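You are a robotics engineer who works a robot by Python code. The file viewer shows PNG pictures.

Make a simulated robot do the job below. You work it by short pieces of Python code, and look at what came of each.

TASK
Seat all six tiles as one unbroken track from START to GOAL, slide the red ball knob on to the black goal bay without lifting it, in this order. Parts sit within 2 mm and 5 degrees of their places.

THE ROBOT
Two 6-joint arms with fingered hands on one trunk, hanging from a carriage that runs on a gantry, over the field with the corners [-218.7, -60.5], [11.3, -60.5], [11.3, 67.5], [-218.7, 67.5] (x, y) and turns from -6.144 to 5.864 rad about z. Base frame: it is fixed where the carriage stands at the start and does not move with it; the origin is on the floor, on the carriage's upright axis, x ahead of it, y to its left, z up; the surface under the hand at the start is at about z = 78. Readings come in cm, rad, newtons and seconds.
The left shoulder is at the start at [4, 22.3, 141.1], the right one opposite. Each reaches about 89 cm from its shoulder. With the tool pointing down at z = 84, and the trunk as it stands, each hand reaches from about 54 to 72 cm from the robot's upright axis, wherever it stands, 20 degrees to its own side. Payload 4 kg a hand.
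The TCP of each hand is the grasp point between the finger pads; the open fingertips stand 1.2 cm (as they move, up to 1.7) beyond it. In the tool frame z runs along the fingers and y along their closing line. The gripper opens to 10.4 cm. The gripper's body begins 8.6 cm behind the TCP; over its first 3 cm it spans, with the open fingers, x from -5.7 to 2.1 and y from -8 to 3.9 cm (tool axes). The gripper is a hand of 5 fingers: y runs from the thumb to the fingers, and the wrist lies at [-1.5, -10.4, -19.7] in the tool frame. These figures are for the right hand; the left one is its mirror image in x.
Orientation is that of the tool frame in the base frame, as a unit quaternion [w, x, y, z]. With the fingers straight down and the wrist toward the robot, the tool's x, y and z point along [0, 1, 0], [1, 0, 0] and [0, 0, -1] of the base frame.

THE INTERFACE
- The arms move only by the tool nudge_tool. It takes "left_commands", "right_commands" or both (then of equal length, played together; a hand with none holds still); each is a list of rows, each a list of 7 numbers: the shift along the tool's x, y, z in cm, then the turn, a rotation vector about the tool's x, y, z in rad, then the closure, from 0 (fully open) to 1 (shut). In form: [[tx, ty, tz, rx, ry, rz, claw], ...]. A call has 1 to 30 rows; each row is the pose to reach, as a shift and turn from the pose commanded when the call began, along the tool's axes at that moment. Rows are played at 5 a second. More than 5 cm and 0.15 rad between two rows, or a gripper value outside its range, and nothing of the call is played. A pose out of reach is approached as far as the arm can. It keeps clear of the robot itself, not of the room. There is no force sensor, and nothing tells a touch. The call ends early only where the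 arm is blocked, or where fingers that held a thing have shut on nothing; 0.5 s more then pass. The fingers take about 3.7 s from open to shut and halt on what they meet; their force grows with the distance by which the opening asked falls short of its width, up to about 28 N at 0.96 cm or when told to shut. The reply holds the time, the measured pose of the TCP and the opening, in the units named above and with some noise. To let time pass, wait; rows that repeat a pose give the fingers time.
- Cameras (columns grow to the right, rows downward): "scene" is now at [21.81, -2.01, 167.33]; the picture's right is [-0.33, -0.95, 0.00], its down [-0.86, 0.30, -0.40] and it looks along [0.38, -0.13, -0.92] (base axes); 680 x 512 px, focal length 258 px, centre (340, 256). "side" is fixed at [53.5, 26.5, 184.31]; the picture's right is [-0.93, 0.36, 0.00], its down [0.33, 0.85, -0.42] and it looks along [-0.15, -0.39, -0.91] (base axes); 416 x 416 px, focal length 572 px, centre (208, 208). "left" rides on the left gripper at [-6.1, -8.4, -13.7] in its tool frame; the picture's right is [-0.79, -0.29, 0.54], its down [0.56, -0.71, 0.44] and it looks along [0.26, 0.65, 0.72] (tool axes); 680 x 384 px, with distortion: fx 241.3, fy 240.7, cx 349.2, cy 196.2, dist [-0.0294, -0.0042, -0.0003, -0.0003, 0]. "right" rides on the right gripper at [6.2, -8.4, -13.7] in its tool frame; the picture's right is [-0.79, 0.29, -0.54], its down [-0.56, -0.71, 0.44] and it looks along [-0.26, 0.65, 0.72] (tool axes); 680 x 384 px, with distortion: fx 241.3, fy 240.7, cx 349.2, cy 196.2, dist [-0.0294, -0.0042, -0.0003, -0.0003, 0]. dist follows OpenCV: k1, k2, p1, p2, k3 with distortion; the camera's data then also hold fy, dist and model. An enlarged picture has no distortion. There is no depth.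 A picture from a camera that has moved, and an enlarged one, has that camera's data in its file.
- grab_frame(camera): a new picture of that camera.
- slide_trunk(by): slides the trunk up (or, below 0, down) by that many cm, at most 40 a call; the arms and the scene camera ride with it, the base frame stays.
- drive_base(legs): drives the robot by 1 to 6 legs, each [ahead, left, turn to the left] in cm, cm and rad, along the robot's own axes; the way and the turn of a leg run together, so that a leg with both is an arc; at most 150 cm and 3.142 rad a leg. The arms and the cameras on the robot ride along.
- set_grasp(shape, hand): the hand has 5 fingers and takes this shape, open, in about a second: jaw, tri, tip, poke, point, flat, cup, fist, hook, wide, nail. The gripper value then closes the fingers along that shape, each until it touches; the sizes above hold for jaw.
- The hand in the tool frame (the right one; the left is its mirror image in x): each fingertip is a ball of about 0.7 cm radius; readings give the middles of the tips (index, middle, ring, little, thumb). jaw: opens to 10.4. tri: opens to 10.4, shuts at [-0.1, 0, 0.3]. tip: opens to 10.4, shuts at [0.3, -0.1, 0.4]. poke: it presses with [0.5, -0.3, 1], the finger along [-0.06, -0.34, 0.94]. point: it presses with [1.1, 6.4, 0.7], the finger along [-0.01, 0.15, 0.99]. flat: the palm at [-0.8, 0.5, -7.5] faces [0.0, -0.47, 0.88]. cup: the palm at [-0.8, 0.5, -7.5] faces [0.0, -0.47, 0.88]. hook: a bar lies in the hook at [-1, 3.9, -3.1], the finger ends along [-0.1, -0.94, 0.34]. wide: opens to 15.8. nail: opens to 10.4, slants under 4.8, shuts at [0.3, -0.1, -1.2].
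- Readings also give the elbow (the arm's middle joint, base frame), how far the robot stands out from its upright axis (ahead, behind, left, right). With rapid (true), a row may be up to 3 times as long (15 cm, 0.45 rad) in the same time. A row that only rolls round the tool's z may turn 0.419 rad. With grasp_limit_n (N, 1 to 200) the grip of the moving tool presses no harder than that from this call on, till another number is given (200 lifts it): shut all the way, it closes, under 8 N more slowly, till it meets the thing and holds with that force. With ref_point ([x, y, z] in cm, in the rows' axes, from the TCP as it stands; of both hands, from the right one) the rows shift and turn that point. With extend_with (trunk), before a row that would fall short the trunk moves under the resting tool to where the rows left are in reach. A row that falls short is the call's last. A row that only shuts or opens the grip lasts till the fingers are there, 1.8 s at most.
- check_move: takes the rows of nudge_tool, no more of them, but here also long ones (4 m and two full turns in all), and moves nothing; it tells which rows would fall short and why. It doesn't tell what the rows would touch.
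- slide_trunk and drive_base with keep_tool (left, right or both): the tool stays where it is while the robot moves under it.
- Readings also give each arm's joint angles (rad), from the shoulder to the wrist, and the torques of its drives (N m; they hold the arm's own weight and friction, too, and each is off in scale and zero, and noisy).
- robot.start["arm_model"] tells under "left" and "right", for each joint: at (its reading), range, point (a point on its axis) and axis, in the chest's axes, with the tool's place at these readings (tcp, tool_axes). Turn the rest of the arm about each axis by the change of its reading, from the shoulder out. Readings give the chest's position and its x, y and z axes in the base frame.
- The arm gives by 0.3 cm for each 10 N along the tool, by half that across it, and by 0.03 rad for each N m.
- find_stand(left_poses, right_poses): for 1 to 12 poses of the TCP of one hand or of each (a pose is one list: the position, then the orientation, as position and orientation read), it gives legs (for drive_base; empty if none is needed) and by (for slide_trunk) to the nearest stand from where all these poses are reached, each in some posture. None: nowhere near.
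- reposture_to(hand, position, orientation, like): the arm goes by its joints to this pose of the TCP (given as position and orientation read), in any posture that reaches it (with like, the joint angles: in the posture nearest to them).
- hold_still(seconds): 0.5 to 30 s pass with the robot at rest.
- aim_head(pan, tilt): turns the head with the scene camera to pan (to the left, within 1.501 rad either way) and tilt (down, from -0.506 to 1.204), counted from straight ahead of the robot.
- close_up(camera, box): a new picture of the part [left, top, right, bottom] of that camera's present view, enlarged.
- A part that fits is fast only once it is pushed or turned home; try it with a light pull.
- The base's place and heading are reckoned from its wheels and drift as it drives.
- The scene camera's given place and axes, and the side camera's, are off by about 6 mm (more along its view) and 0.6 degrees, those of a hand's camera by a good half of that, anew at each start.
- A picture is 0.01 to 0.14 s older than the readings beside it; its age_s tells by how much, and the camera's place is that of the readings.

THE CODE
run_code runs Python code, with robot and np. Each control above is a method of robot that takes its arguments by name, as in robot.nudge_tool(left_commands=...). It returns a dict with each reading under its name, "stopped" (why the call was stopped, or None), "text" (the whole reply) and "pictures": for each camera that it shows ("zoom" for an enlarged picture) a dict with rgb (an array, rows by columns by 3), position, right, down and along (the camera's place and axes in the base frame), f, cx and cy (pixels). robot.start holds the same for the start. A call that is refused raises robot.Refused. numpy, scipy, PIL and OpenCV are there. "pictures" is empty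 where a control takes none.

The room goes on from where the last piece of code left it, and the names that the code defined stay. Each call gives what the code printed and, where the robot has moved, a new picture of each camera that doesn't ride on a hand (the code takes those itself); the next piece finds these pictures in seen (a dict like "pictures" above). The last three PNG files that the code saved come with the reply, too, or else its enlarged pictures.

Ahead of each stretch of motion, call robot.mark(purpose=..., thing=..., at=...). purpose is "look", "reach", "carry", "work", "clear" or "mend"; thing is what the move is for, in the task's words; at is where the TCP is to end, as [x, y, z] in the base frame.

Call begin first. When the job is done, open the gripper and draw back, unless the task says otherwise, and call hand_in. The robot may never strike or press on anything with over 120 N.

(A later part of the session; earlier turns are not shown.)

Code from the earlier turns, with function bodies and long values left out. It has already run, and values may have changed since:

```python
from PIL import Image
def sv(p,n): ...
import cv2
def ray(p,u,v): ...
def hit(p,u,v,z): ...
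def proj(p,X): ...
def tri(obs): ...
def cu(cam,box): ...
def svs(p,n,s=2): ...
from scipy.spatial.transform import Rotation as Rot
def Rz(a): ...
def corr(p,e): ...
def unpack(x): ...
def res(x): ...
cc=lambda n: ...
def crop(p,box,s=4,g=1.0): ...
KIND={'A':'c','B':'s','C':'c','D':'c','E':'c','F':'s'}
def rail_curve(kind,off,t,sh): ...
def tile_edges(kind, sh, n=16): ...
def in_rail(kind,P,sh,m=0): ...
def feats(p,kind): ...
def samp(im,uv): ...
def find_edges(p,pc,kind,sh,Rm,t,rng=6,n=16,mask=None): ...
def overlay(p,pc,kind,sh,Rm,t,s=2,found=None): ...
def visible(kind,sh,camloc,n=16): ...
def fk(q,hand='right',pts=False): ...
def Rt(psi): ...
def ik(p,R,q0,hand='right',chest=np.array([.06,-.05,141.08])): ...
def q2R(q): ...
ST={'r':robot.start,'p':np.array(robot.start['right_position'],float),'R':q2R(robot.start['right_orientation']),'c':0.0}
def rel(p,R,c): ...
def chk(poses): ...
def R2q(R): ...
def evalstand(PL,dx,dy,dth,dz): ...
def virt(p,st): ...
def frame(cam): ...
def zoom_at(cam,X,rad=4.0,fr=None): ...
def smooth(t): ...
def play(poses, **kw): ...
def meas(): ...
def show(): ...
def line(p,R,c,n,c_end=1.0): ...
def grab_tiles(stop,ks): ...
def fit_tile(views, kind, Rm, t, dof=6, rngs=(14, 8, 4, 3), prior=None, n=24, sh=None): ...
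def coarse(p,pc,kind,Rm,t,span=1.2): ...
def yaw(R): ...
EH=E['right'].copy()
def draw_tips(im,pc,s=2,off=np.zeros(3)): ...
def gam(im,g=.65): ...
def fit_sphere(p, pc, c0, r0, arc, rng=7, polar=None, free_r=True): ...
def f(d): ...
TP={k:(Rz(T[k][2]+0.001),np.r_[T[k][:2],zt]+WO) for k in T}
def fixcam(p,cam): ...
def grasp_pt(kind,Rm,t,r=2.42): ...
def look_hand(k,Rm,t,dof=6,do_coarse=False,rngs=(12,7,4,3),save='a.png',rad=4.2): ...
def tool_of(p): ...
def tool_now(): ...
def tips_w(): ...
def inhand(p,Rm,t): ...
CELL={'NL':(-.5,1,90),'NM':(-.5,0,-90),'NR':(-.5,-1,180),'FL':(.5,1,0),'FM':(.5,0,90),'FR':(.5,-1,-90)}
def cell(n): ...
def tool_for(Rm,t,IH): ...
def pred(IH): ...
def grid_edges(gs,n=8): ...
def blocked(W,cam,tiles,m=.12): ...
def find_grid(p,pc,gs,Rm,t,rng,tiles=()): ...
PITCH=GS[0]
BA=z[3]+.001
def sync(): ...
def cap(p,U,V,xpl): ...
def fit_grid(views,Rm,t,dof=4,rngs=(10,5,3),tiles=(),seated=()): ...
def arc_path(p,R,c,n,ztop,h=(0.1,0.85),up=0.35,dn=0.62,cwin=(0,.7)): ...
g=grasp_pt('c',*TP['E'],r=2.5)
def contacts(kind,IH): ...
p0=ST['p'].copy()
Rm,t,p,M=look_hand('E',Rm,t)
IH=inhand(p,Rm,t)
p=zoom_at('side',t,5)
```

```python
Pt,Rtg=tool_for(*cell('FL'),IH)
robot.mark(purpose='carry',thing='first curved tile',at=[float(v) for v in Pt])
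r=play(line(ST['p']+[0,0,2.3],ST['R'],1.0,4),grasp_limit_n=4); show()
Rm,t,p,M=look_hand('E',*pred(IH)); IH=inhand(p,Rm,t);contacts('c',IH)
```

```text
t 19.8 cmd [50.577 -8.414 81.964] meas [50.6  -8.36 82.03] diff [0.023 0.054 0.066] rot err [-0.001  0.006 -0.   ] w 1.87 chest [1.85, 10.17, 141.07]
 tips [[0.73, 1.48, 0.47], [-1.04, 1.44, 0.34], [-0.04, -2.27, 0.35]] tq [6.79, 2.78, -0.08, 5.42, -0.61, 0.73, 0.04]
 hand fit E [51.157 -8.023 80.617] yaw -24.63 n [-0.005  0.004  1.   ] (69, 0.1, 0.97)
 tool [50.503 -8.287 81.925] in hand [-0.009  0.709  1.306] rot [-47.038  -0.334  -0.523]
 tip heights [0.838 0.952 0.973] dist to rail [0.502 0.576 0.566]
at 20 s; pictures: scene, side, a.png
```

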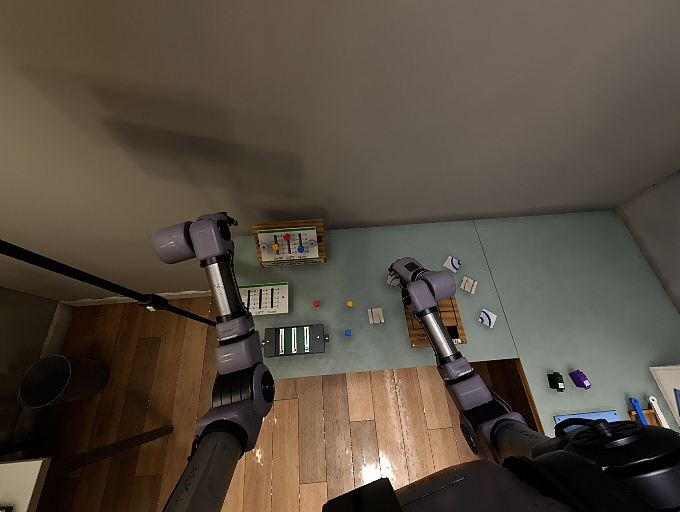

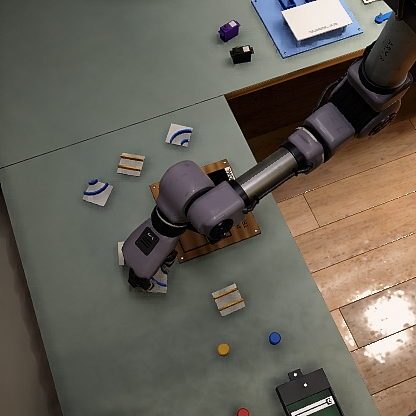

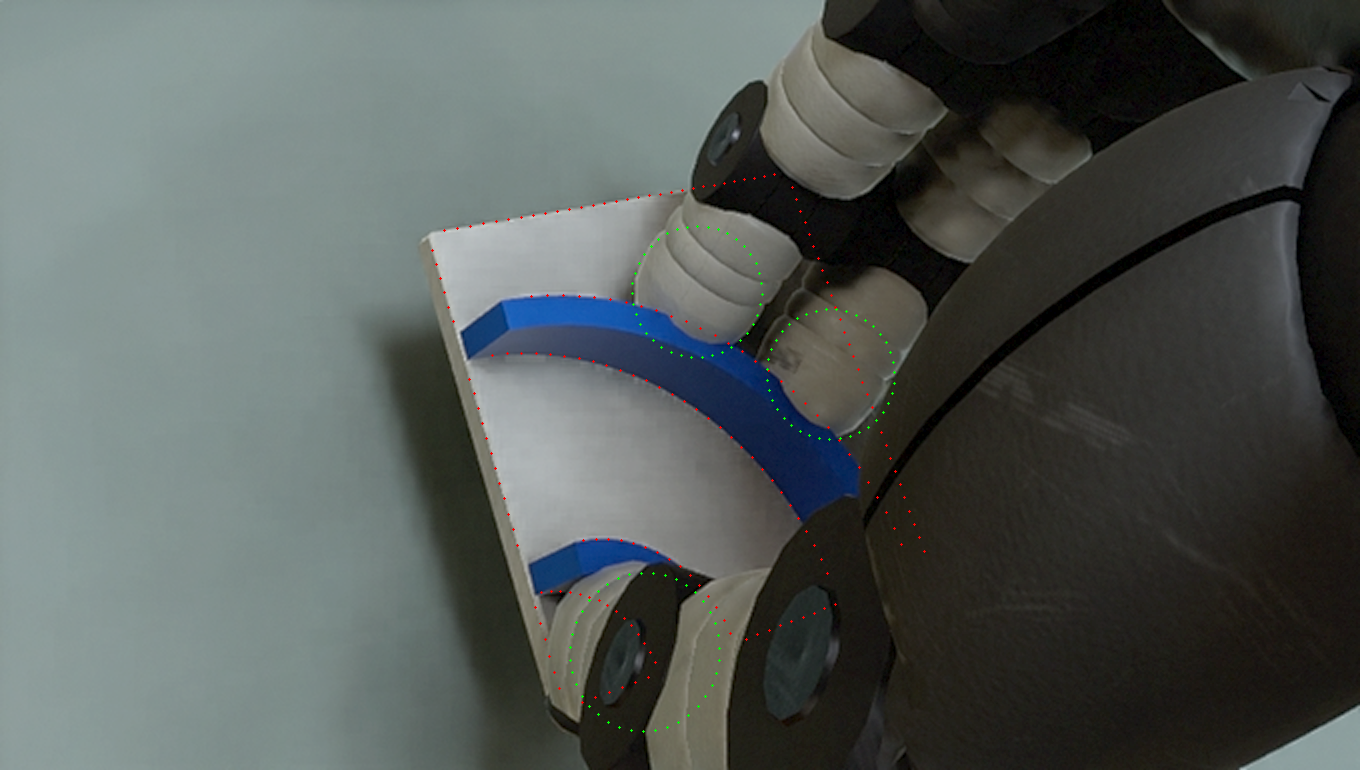

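```python
BC=np.array([38.65,-19.45,78.85])
def cell(n): 
    i,j,a=CELL[n]; return Rz(BA+np.radians(a)),BC+Rz(BA)@np.array([i*PITCH,j*PITCH,0.4])
Pt,Rtg=tool_for(*cell('FL'),IH)
r=play(arc_path(Pt+[0,0,.75],Rtg,1.0,10,82.0,h=(0,.95),dn=.5)); show()
if not r['stopped']:
    Rm,t,p,M=look_hand('E',*pred(IH)); IH=inhand(p,Rm,t);contacts('c',IH)
    p2=cu('right',[190,190,400,384]); vs=[(q_,corr(q_,EH)) for q_ in (p,p2)]
    Rg,tg_,M,q=fit_grid(vs,Rz(BA),BC,4,(14,8,4),[('c',Rm,t)]);Rg,tg_,M,q=fit_grid(vs,Rg,tg_,6,(3,3),[('c',Rm,t)]);print(tg_,yaw(Rg),Rg[:,2],q)
    print('tile in board',Rg.T@(t-tg_)-[.5*PITCH,PITCH,0],Rot.from_matrix(Rg.T@Rm).as_euler('zyx',degrees=True))
    svs(p2,'b.png')
```

```text
t 22.1 cmd [ 40.716 -14.957  81.31 ] meas [ 40.73 -14.78  81.42] diff [0.014 0.177 0.11 ] rot err [ 0.     0.006 -0.001] w 1.86 chest [1.86, 10.17, 141.07]
 tips [[0.73, 1.48, 0.47], [-1.04, 1.44, 0.34], [0.06, -2.29, 0.38]] tq [2.88, 6.16, -0.17, 4.49, -0.36, 0.75, -0.02]
 hand fit E [ 41.199 -14.236  79.956] yaw -0.42 n [ 0.01  -0.002  1.   ] (74, 0.11, 0.96)
 tool [ 40.731 -14.752  81.279] in hand [-0.005  0.71   1.315] rot [-47.049  -0.29   -0.343]
 tip heights [0.846 0.965 0.951] dist to rail [0.5   0.575 0.608]
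[ 38.707 -19.289  78.763] -0.36971892738659035 [ 0.003 -0.002  1.   ] (136, 0.1, 0.99)
tile in board [-0.056  0.049  1.192] [-0.055  0.379  0.025]
at 22 s; pictures: scene, side, a.png, b.png
```

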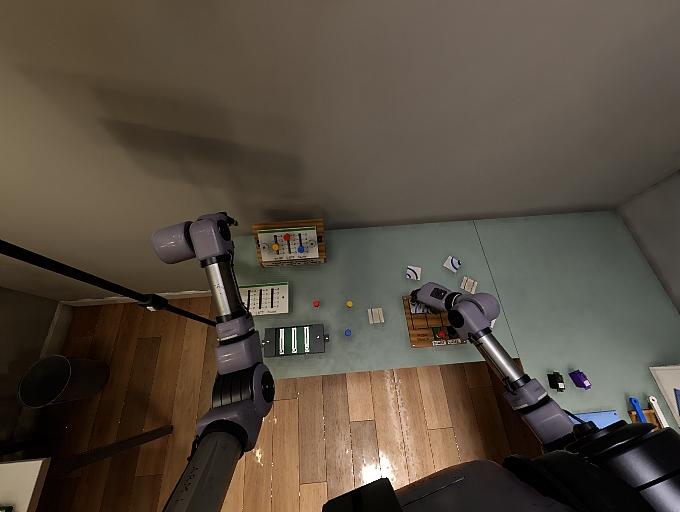

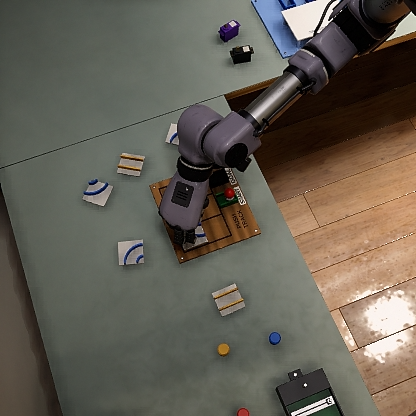

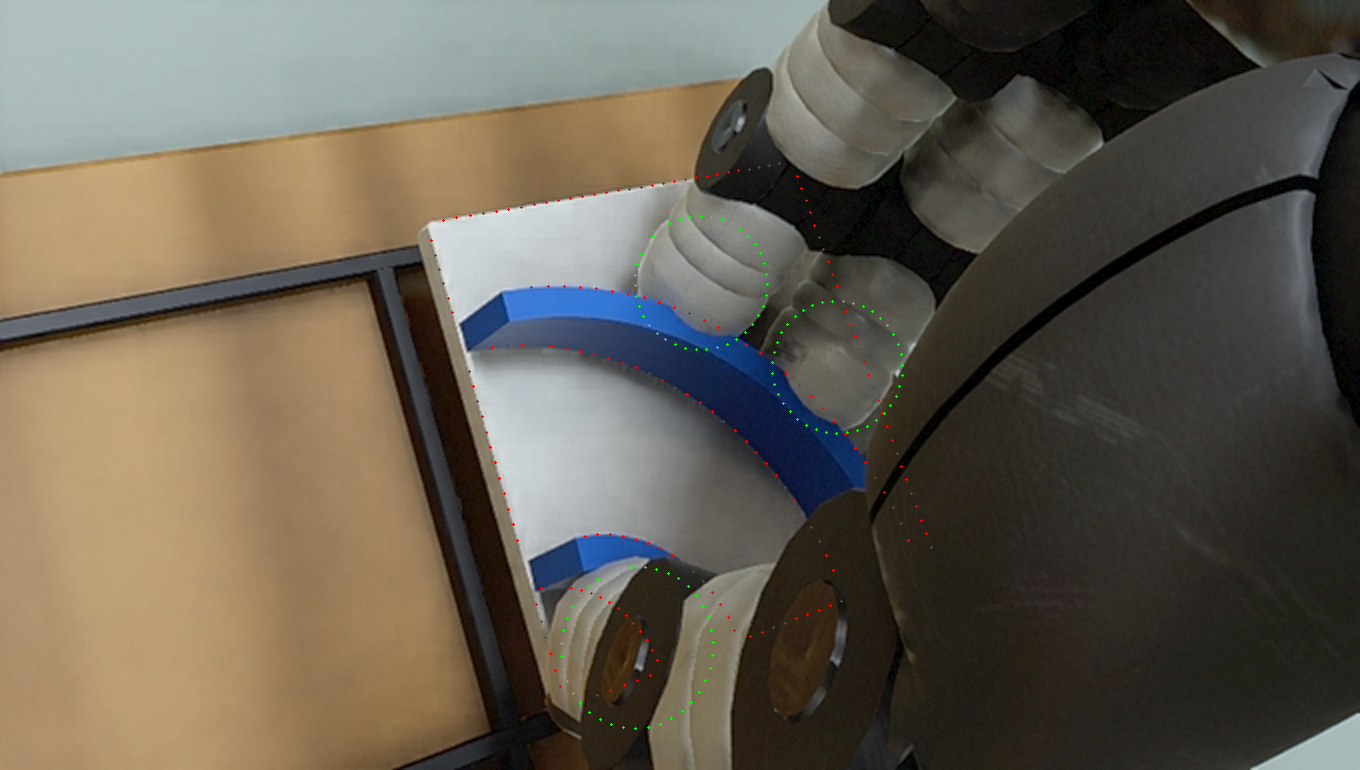

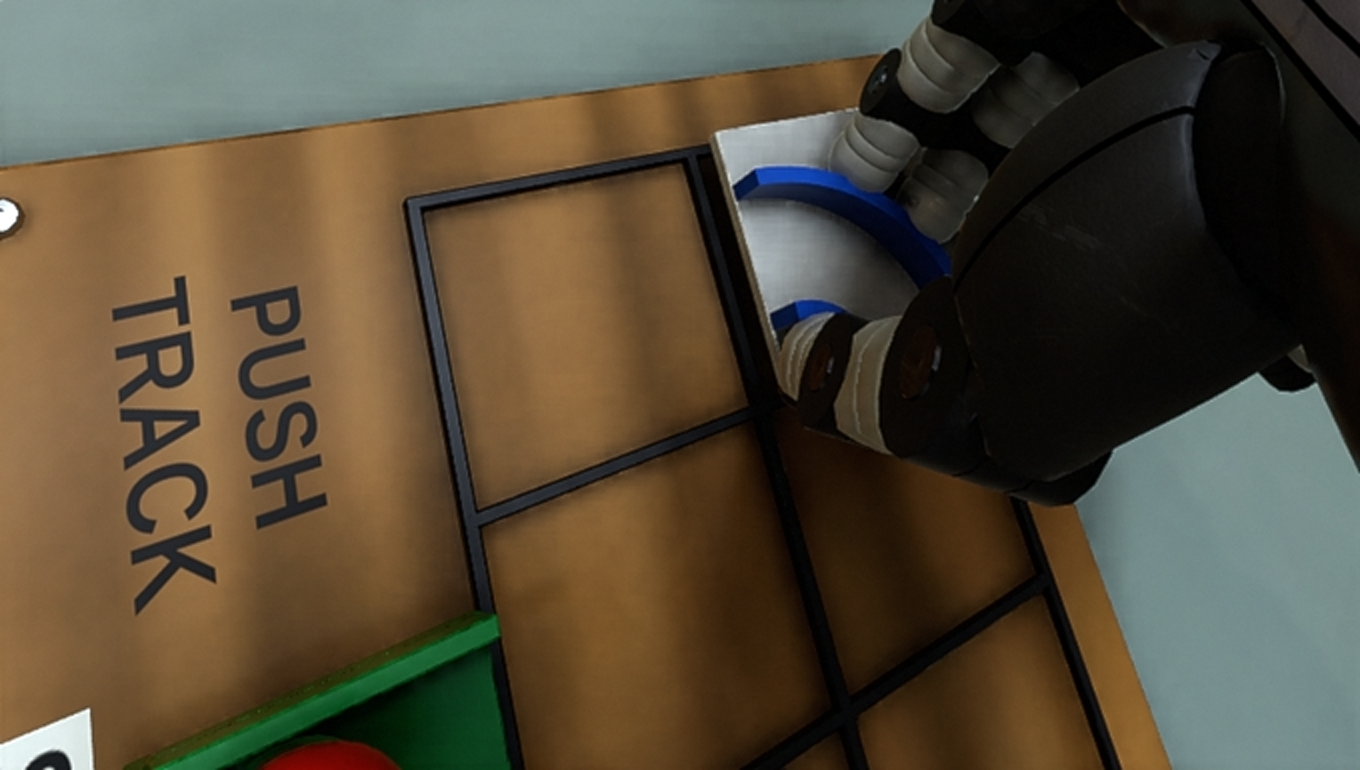

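```python
SEATED={}  # cell -> (tile, R, t) in the board frame
def cell_local(n):
    i,j,a=CELL[n]; return Rz(np.radians(a)),np.array([i*PITCH,j*PITCH,0.])
def look_place(k,cn,Rm,t,box=(190,150,420,384),save='a.png'):
    Rm,t,p,M=look_hand(k,Rm,t,save=save); ih=inhand(p,Rm,t);contacts(KIND[k],ih)
    p2=cu('right',box); vs=[(q_,corr(q_,EH)) for q_ in (p,p2)]
    tl=[(KIND[k],Rm,t)]+[(KIND[kk],Rz(BA)@R_,BC+Rz(BA)@t_) for kk,R_,t_ in SEATED.values()]
    Rg,tg_,M,q=fit_grid(vs,Rz(BA),BC,4,(14,8,4),tl);Rg,tg_,M,q=fit_grid(vs,Rg,tg_,6,(3,3),tl);print(' board',tg_,round(yaw(Rg),2),Rg[:,2],q)
    Rc,tc=cell_local(cn); e=Rg.T@(t-tg_)-tc; er=Rot.from_matrix(Rg.T@Rm@Rc.T).as_rotvec()
    print(' tile in pocket',e,np.degrees(er)); svs(p2,'b.png')
    return ih,e,er,(Rm,t)
p0=ST['p'].copy()+[.056,-.049,0]
r=play([(p0+[0,0,dz],ST['R'],1.0) for dz in (-.2,-.5,-.8,-1.0)]); show()
IH,e,er,(Rm,t)=look_place('E','FL',*pred(IH))
```

```text
t 23.3 cmd [ 40.772 -15.006  80.31 ] meas [ 40.72 -15.02  80.73] diff [-0.052 -0.014  0.42 ] rot err [-0.004  0.005 -0.006] w 2.0 chest [1.87, 10.14, 141.08]
 tips [[0.63, 1.45, 0.39], [-1.04, 1.44, 0.34], [-0.1, -2.28, 0.29]] tq [1.08, 4.97, -0.13, 1.84, -0.25, 0.35, -0.08]
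 hand fit E [ 41.266 -14.571  79.425] yaw 0.66 n [-0.005  0.035  0.999] (78, 0.15, 0.95)
 tool [ 40.813 -15.03   80.728] in hand [-0.027  0.662  1.294] rot [-45.966   0.501  -2.171]
 tip heights [0.936 0.922 0.975] dist to rail [0.501 0.595 0.541]
 board [ 38.735 -19.445  78.801] -0.35 [ 0.003 -0.002  1.   ] (147, 0.09, 1.0)
 tile in pocket [-0.012 -0.132  0.624] [-2.073 -0.438  1.003]
at 23 s; pictures: scene, side, a.png, b.png
```

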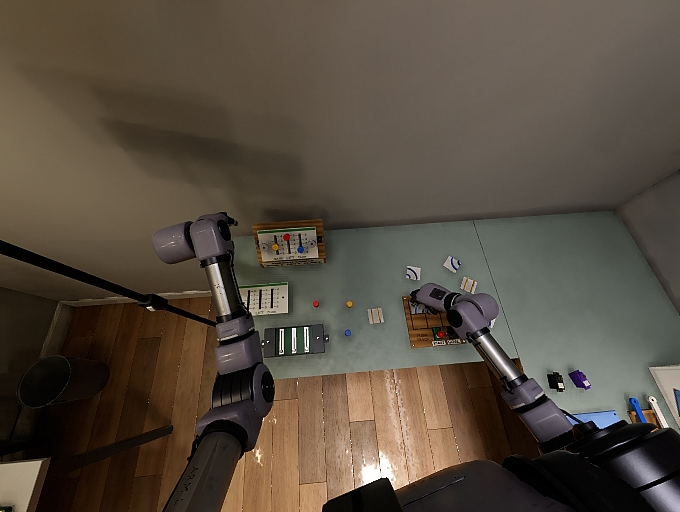

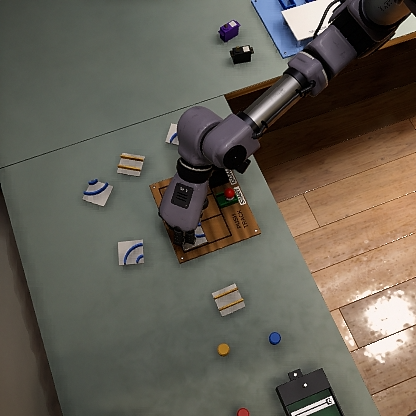

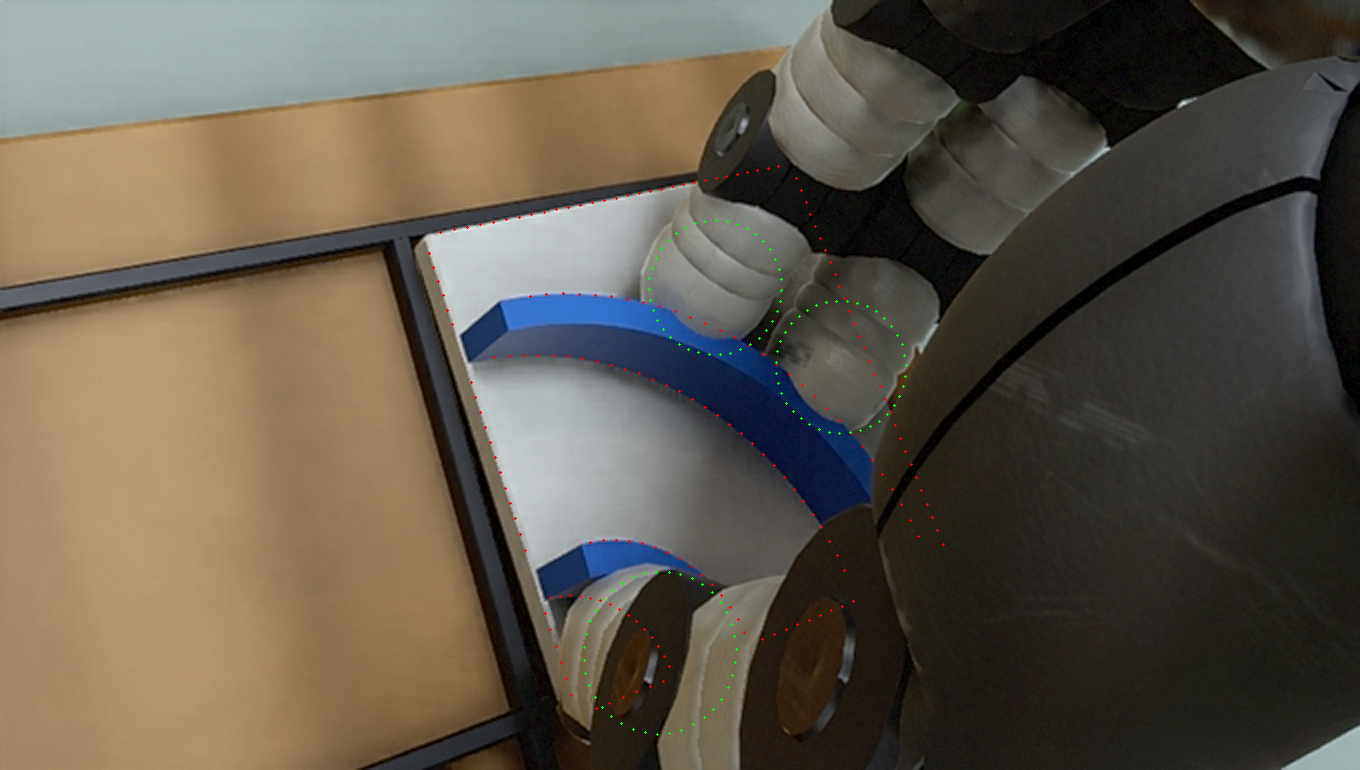

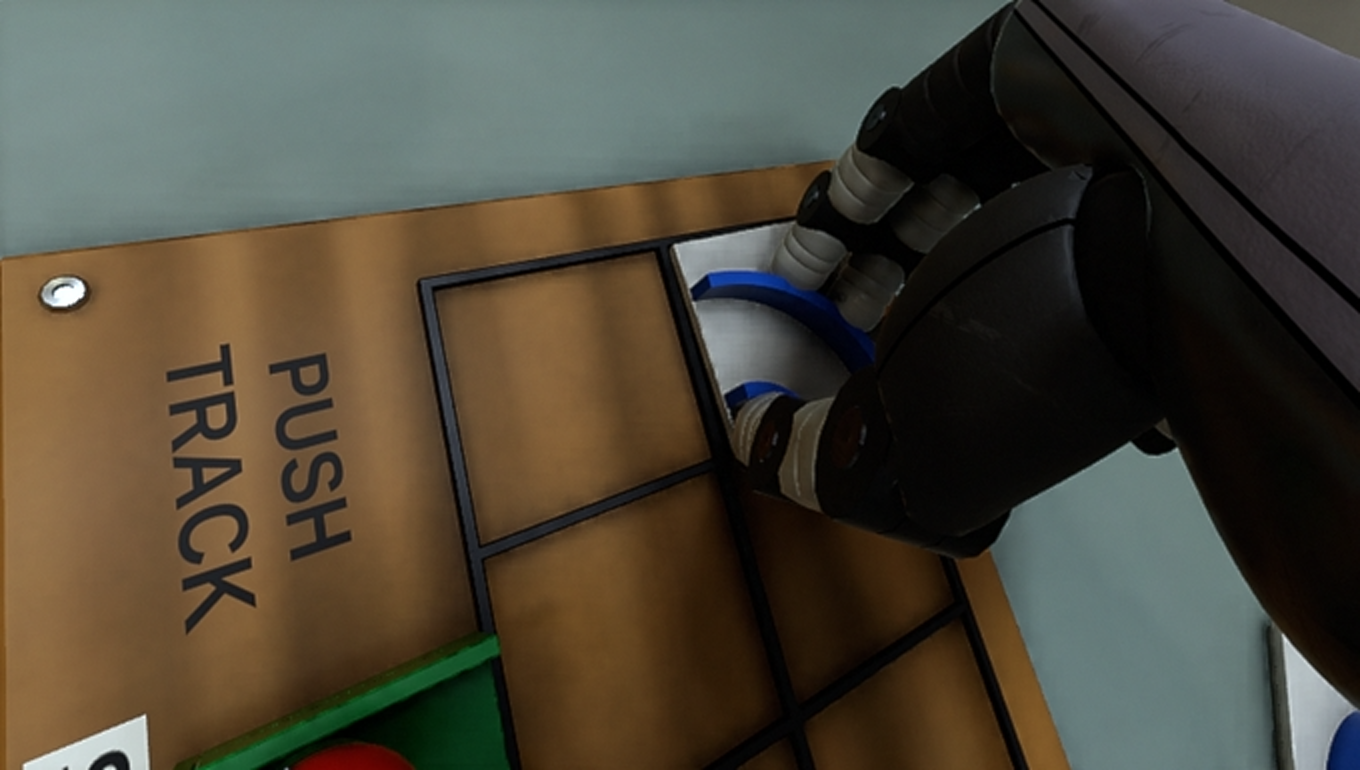

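```python
p0=ST['p'].copy();R_=Rz(np.radians(-.5))@ST['R']
r=play([(p0+[0,.04,.25],R_,1.0),(p0+[0,.13,.25],R_,1.0),(p0+[0,.17,.15],R_,1.0),(p0+[0,.17,0],R_,1.0)]); show()
IH,e,er,(Rm,t)=look_place('E','FL',*pred(IH))
```

```text
t 24.3 cmd [ 40.772 -14.836  80.31 ] meas [ 40.75 -14.97  80.73] diff [-0.022 -0.134  0.42 ] rot err [-0.007  0.004  0.006] w 2.01 chest [1.88, 10.13, 141.08]
 tips [[0.63, 1.45, 0.39], [-1.04, 1.44, 0.34], [-0.07, -2.38, 0.26]] tq [1.0, 3.5, -0.15, 2.13, -0.07, 0.34, -0.07]
 hand fit E [ 41.353 -14.57   79.456] yaw 0.48 n [-0.004  0.04   0.999] (78, 0.12, 0.95)
 tool [ 40.924 -14.991  80.758] in hand [-0.034  0.62   1.292] rot [-46.183   0.623  -2.256]
 tip heights [0.937 0.921 0.997] dist to rail [0.54  0.636 0.605]
 board [ 38.82  -19.462  78.836] -0.37 [ 0.002 -0.     1.   ] (142, 0.09, 1.0)
 tile in pocket [-0.012 -0.114  0.624] [-2.287 -0.327  0.843]
at 24 s; pictures: scene, side, a.png, b.png
```

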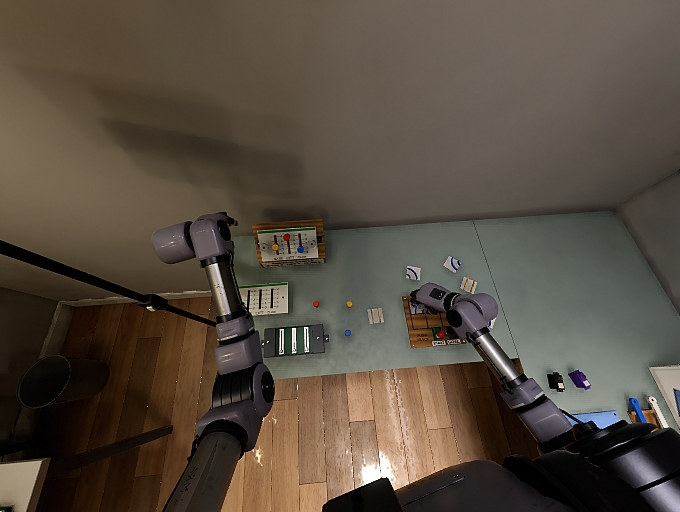

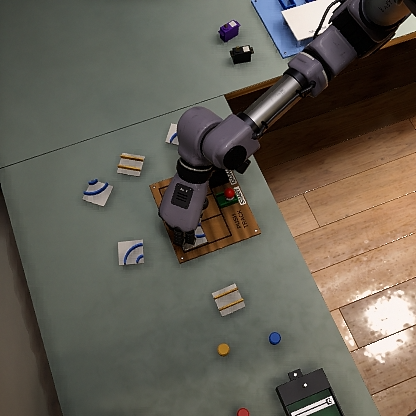

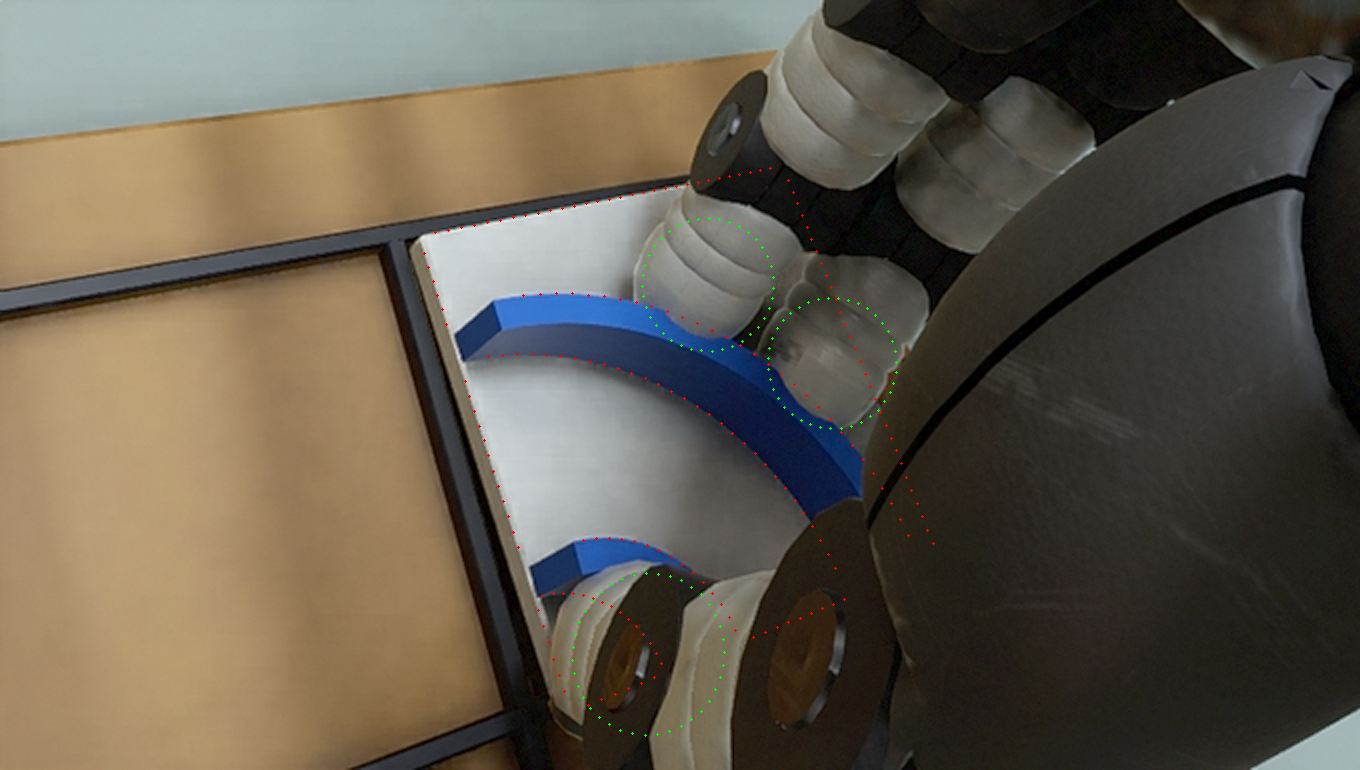

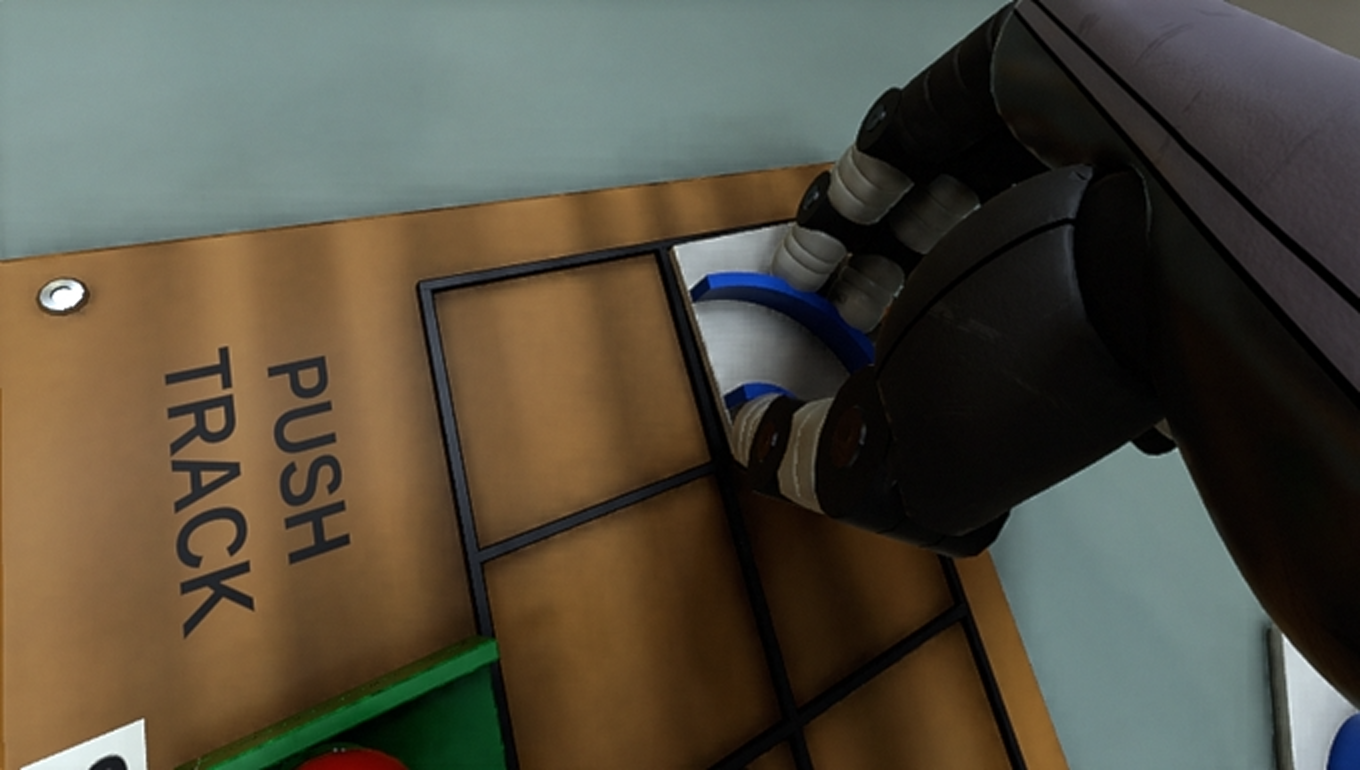

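```python
robot.mark(purpose='mend',thing='first curved tile',at=[float(v) for v in Pt])
p0=ST['p'].copy();R_=ST['R']
r=play([(p0+[0,0,.3],R_,1.0),(p0+[0,0,.5],R_,1.0)]); show()
IH,e,er,(Rm,t)=look_place('E','FL',*pred(IH))
```

```text
t 25.0 cmd [ 40.772 -14.836  80.81 ] meas [ 40.64 -14.76  80.87] diff [-0.132  0.076  0.06 ] rot err [-0.001 -0.002 -0.003] w 1.94 chest [1.86, 10.17, 141.05]
 tips [[0.63, 1.45, 0.39], [-1.04, 1.44, 0.34], [-0.01, -2.3, 0.37]] tq [2.08, 5.84, -0.07, 4.65, -0.3, 0.77, 0.0]
 hand fit E [ 41.242 -14.202  79.59 ] yaw -1.04 n [-0.002  0.002  1.   ] (76, 0.11, 0.92)
 tool [ 40.784 -14.687  80.884] in hand [-0.008  0.672  1.292] rot [-47.312  -0.272  -0.712]
 tip heights [0.906 0.935 0.935] dist to rail [0.492 0.615 0.564]
 board [ 38.791 -19.336  78.798] -0.27 [ 0.003 -0.003  1.   ] (129, 0.1, 1.0)
 tile in pocket [-0.086  0.125  0.782] [-0.283 -0.289 -0.775]
at 25 s; pictures: scene, side, a.png, b.png
```

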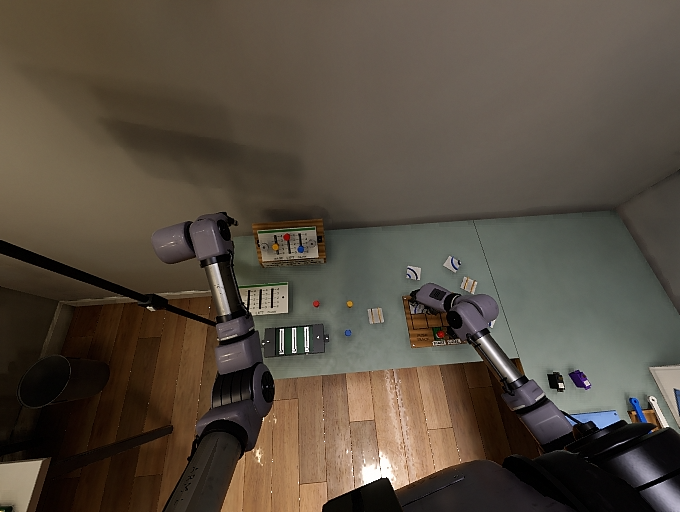

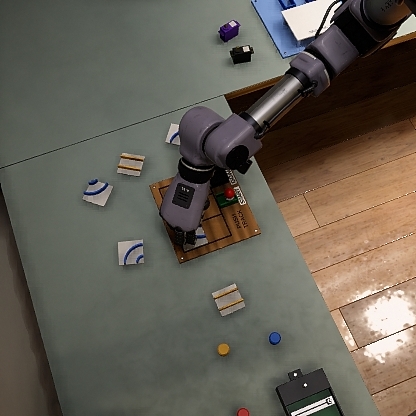

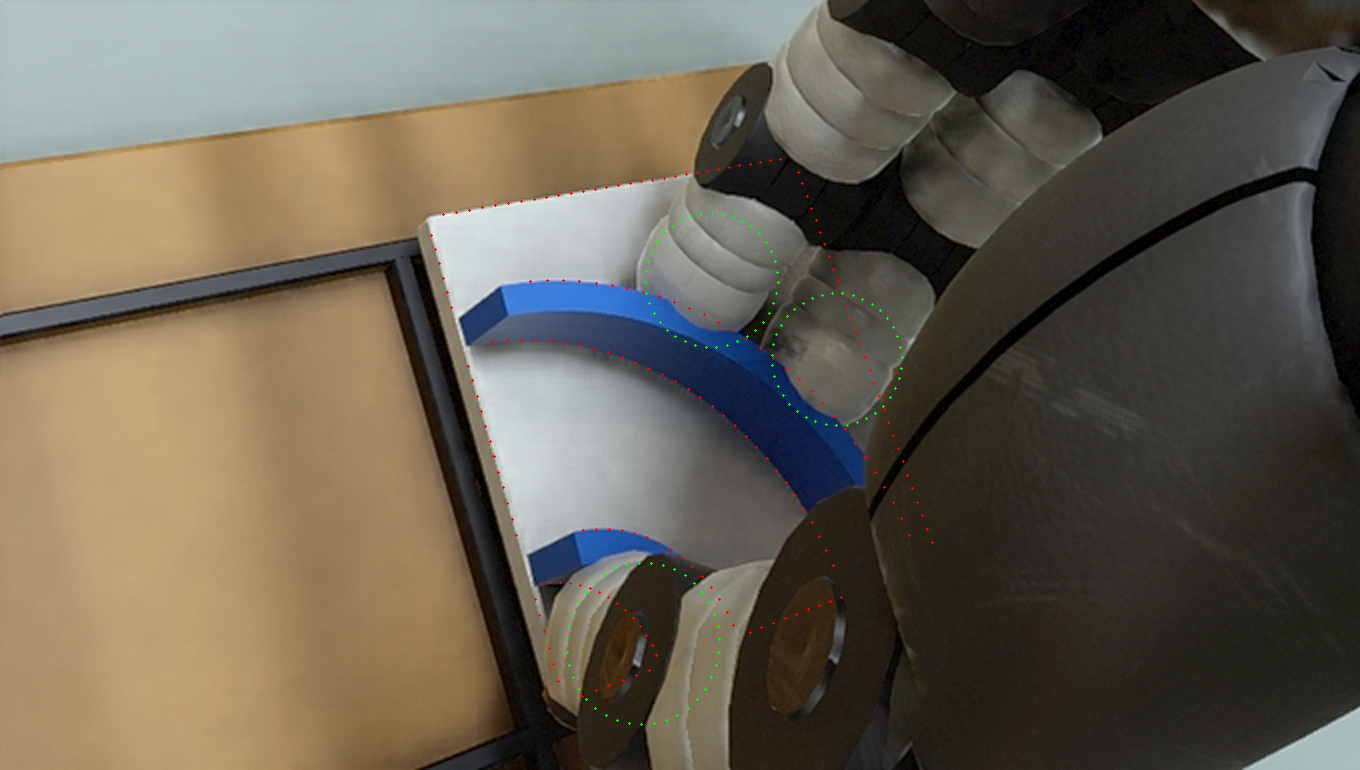

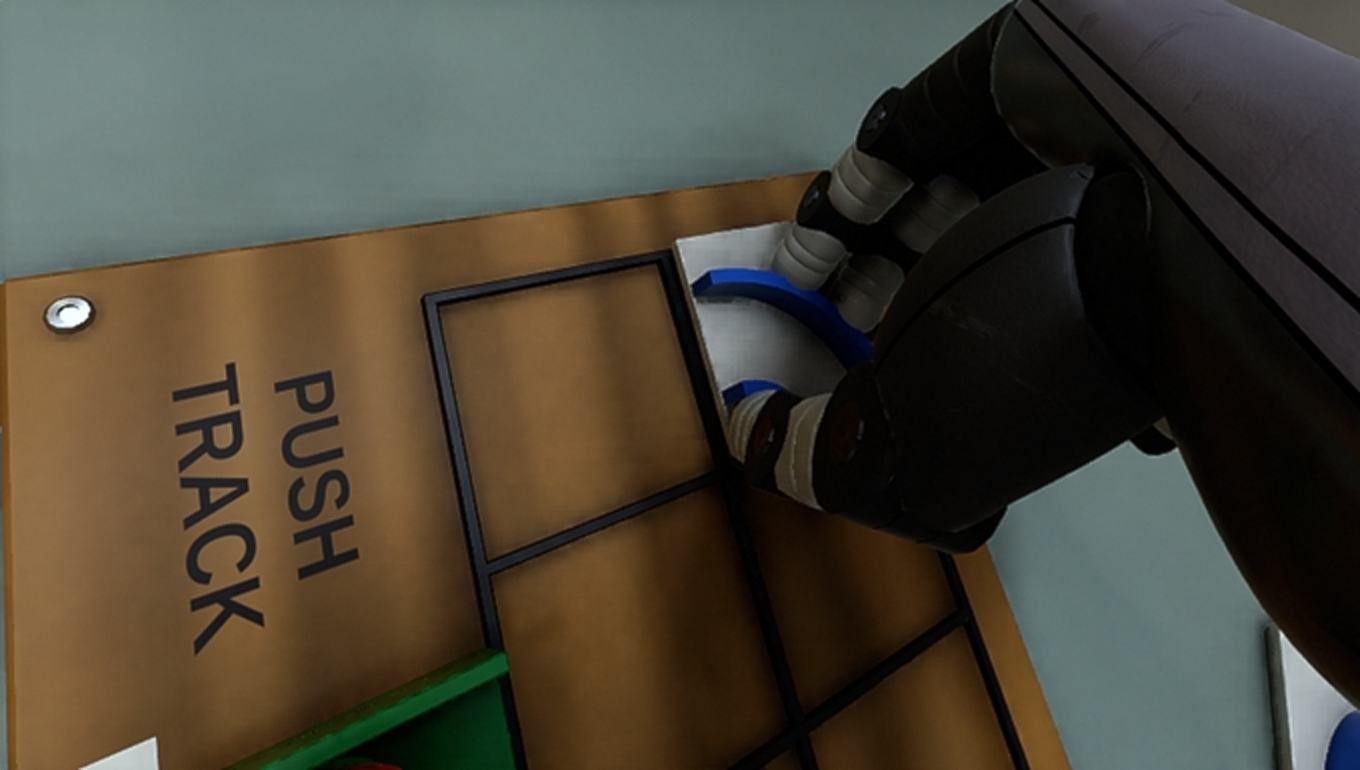

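```python
p0=ST['p'].copy();R_=Rz(np.radians(.55))@ST['R']
r=play([(p0+[.07,-.1,-.02],R_,1.0),(p0+[.07,-.1,-.12],R_,1.0),(p0+[.07,-.1,-.27],R_,1.0)]); show()
IH,e,er,(Rm,t)=look_place('E','FL',*pred(IH))
```

```text
t 26.0 cmd [ 40.842 -14.936  80.54 ] meas [ 40.83 -14.84  80.55] diff [-0.012  0.096  0.01 ] rot err [ 0.001 -0.003 -0.002] w 1.94 chest [1.86, 10.17, 141.07]
 tips [[0.63, 1.45, 0.39], [-1.04, 1.44, 0.34], [-0.01, -2.3, 0.37]] tq [2.75, 5.29, -0.01, 4.69, -0.28, 0.63, 0.01]
 hand fit E [ 41.151 -14.447  79.27 ] yaw -0.59 n [-0.     0.003  1.   ] (76, 0.13, 0.93)
 tool [ 40.696 -14.926  80.576] in hand [-0.012  0.67   1.301] rot [-47.195  -0.308  -0.623]
 tip heights [0.914 0.946 0.947] dist to rail [0.496 0.615 0.564]
 board [ 38.617 -19.513  78.788] -0.46 [0.003 0.001 1.   ] (130, 0.1, 1.0)
 tile in pocket [-0.019  0.064  0.493] [-0.143 -0.193 -0.138]
at 26 s; pictures: scene, side, a.png, b.png
```

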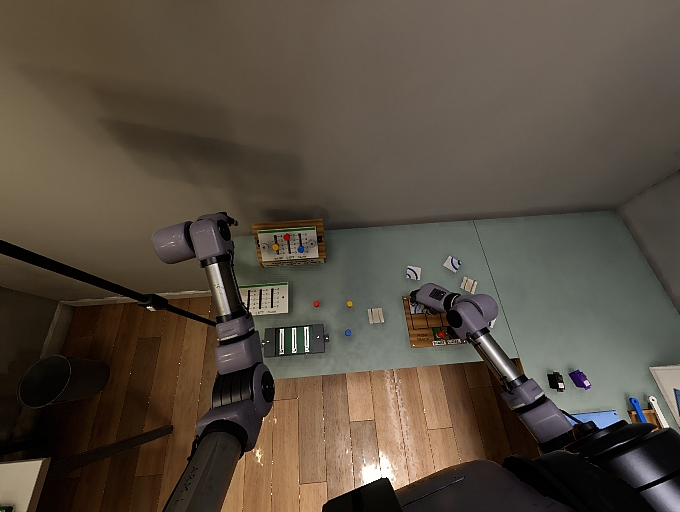

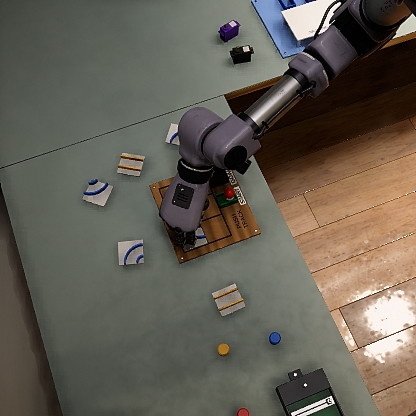

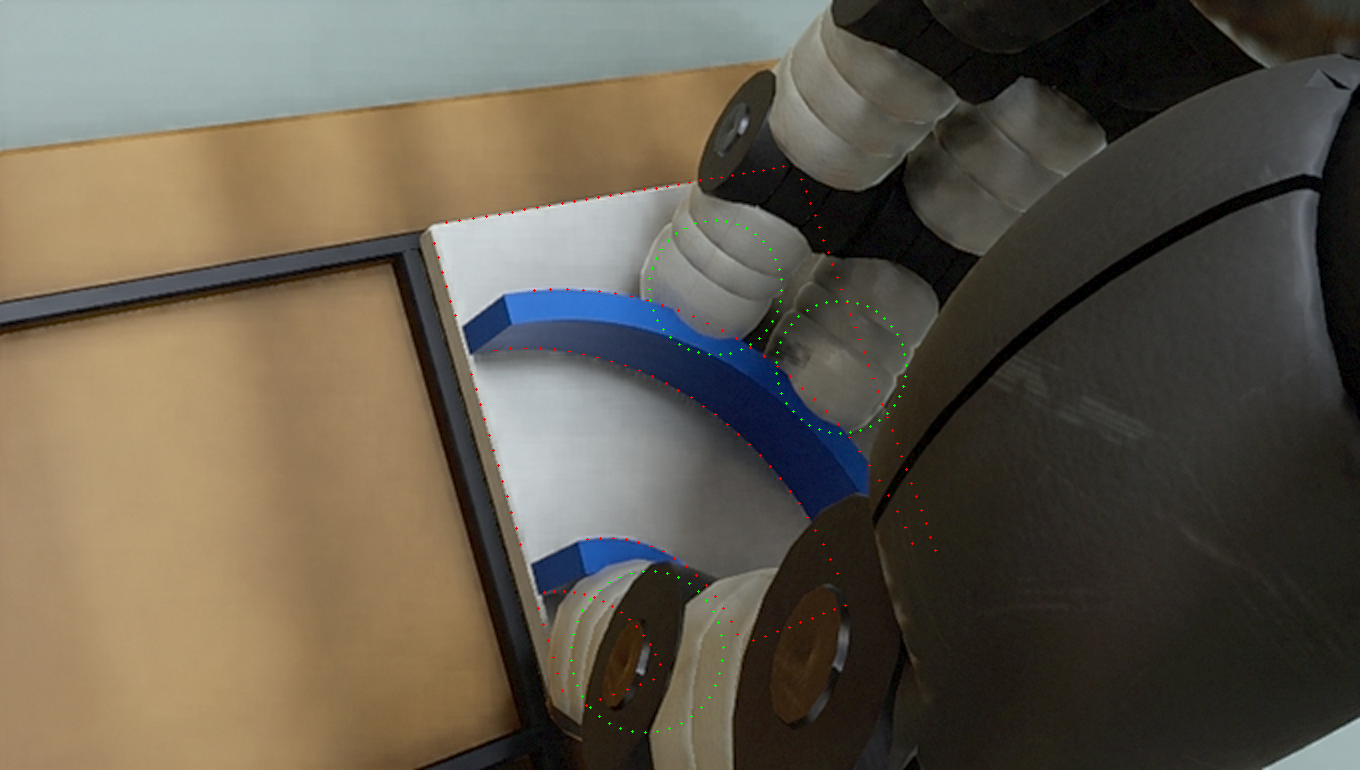

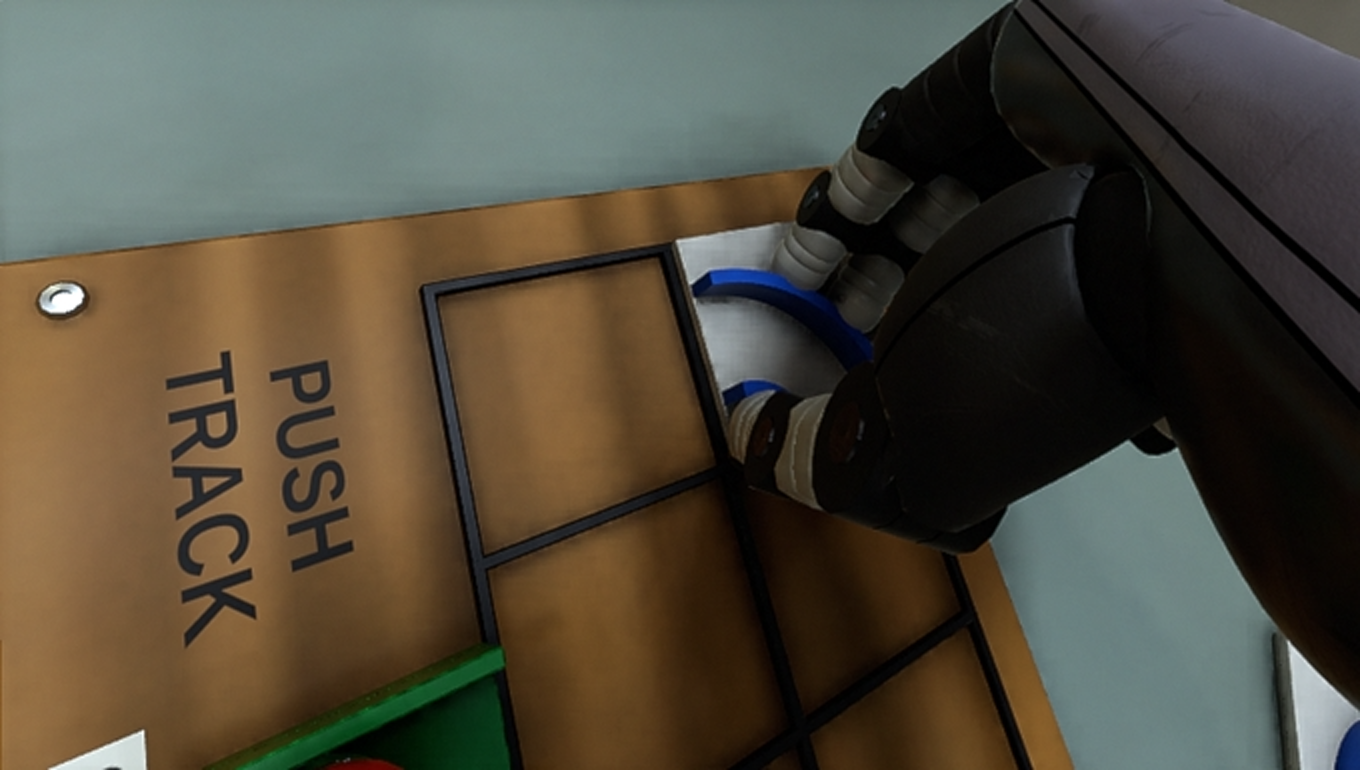

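```python
robot.mark(purpose='work',thing='first curved tile',at=[float(v) for v in Pt])
p0=ST['p'].copy();R_=ST['R']
r=play([(p0+[0,-.01,-.15],R_,1.0),(p0+[0,-.01,-.3],R_,1.0)]); show()
IH,e,er,(Rm,t)=look_place('E','FL',*pred(IH))
```

```text
t 26.6 cmd [ 40.842 -14.946  80.24 ] meas [ 40.81 -14.86  80.41] diff [-0.032  0.086  0.17 ] rot err [ 0.001 -0.003 -0.002] w 1.94 chest [1.86, 10.16, 141.08]
 tips [[0.63, 1.45, 0.39], [-1.04, 1.44, 0.34], [-0.01, -2.3, 0.37]] tq [2.09, 5.06, -0.12, 3.93, -0.54, 0.56, -0.02]
 hand fit E [ 41.218 -14.414  79.301] yaw -0.61 n [-0.002  0.002  1.   ] (75, 0.12, 0.93)
 tool [ 40.772 -14.898  80.593] in hand [-0.004  0.664  1.289] rot [-47.296  -0.3    -0.668]
 tip heights [0.902 0.933 0.934] dist to rail [0.5   0.624 0.555]
 board [ 38.678 -19.478  78.911] -0.37 [ 0.003 -0.001  1.   ] (125, 0.08, 1.0)
 tile in pocket [-0.005  0.058  0.393] [-0.151 -0.274 -0.243]
at 27 s; pictures: scene, side, a.png, b.png
```

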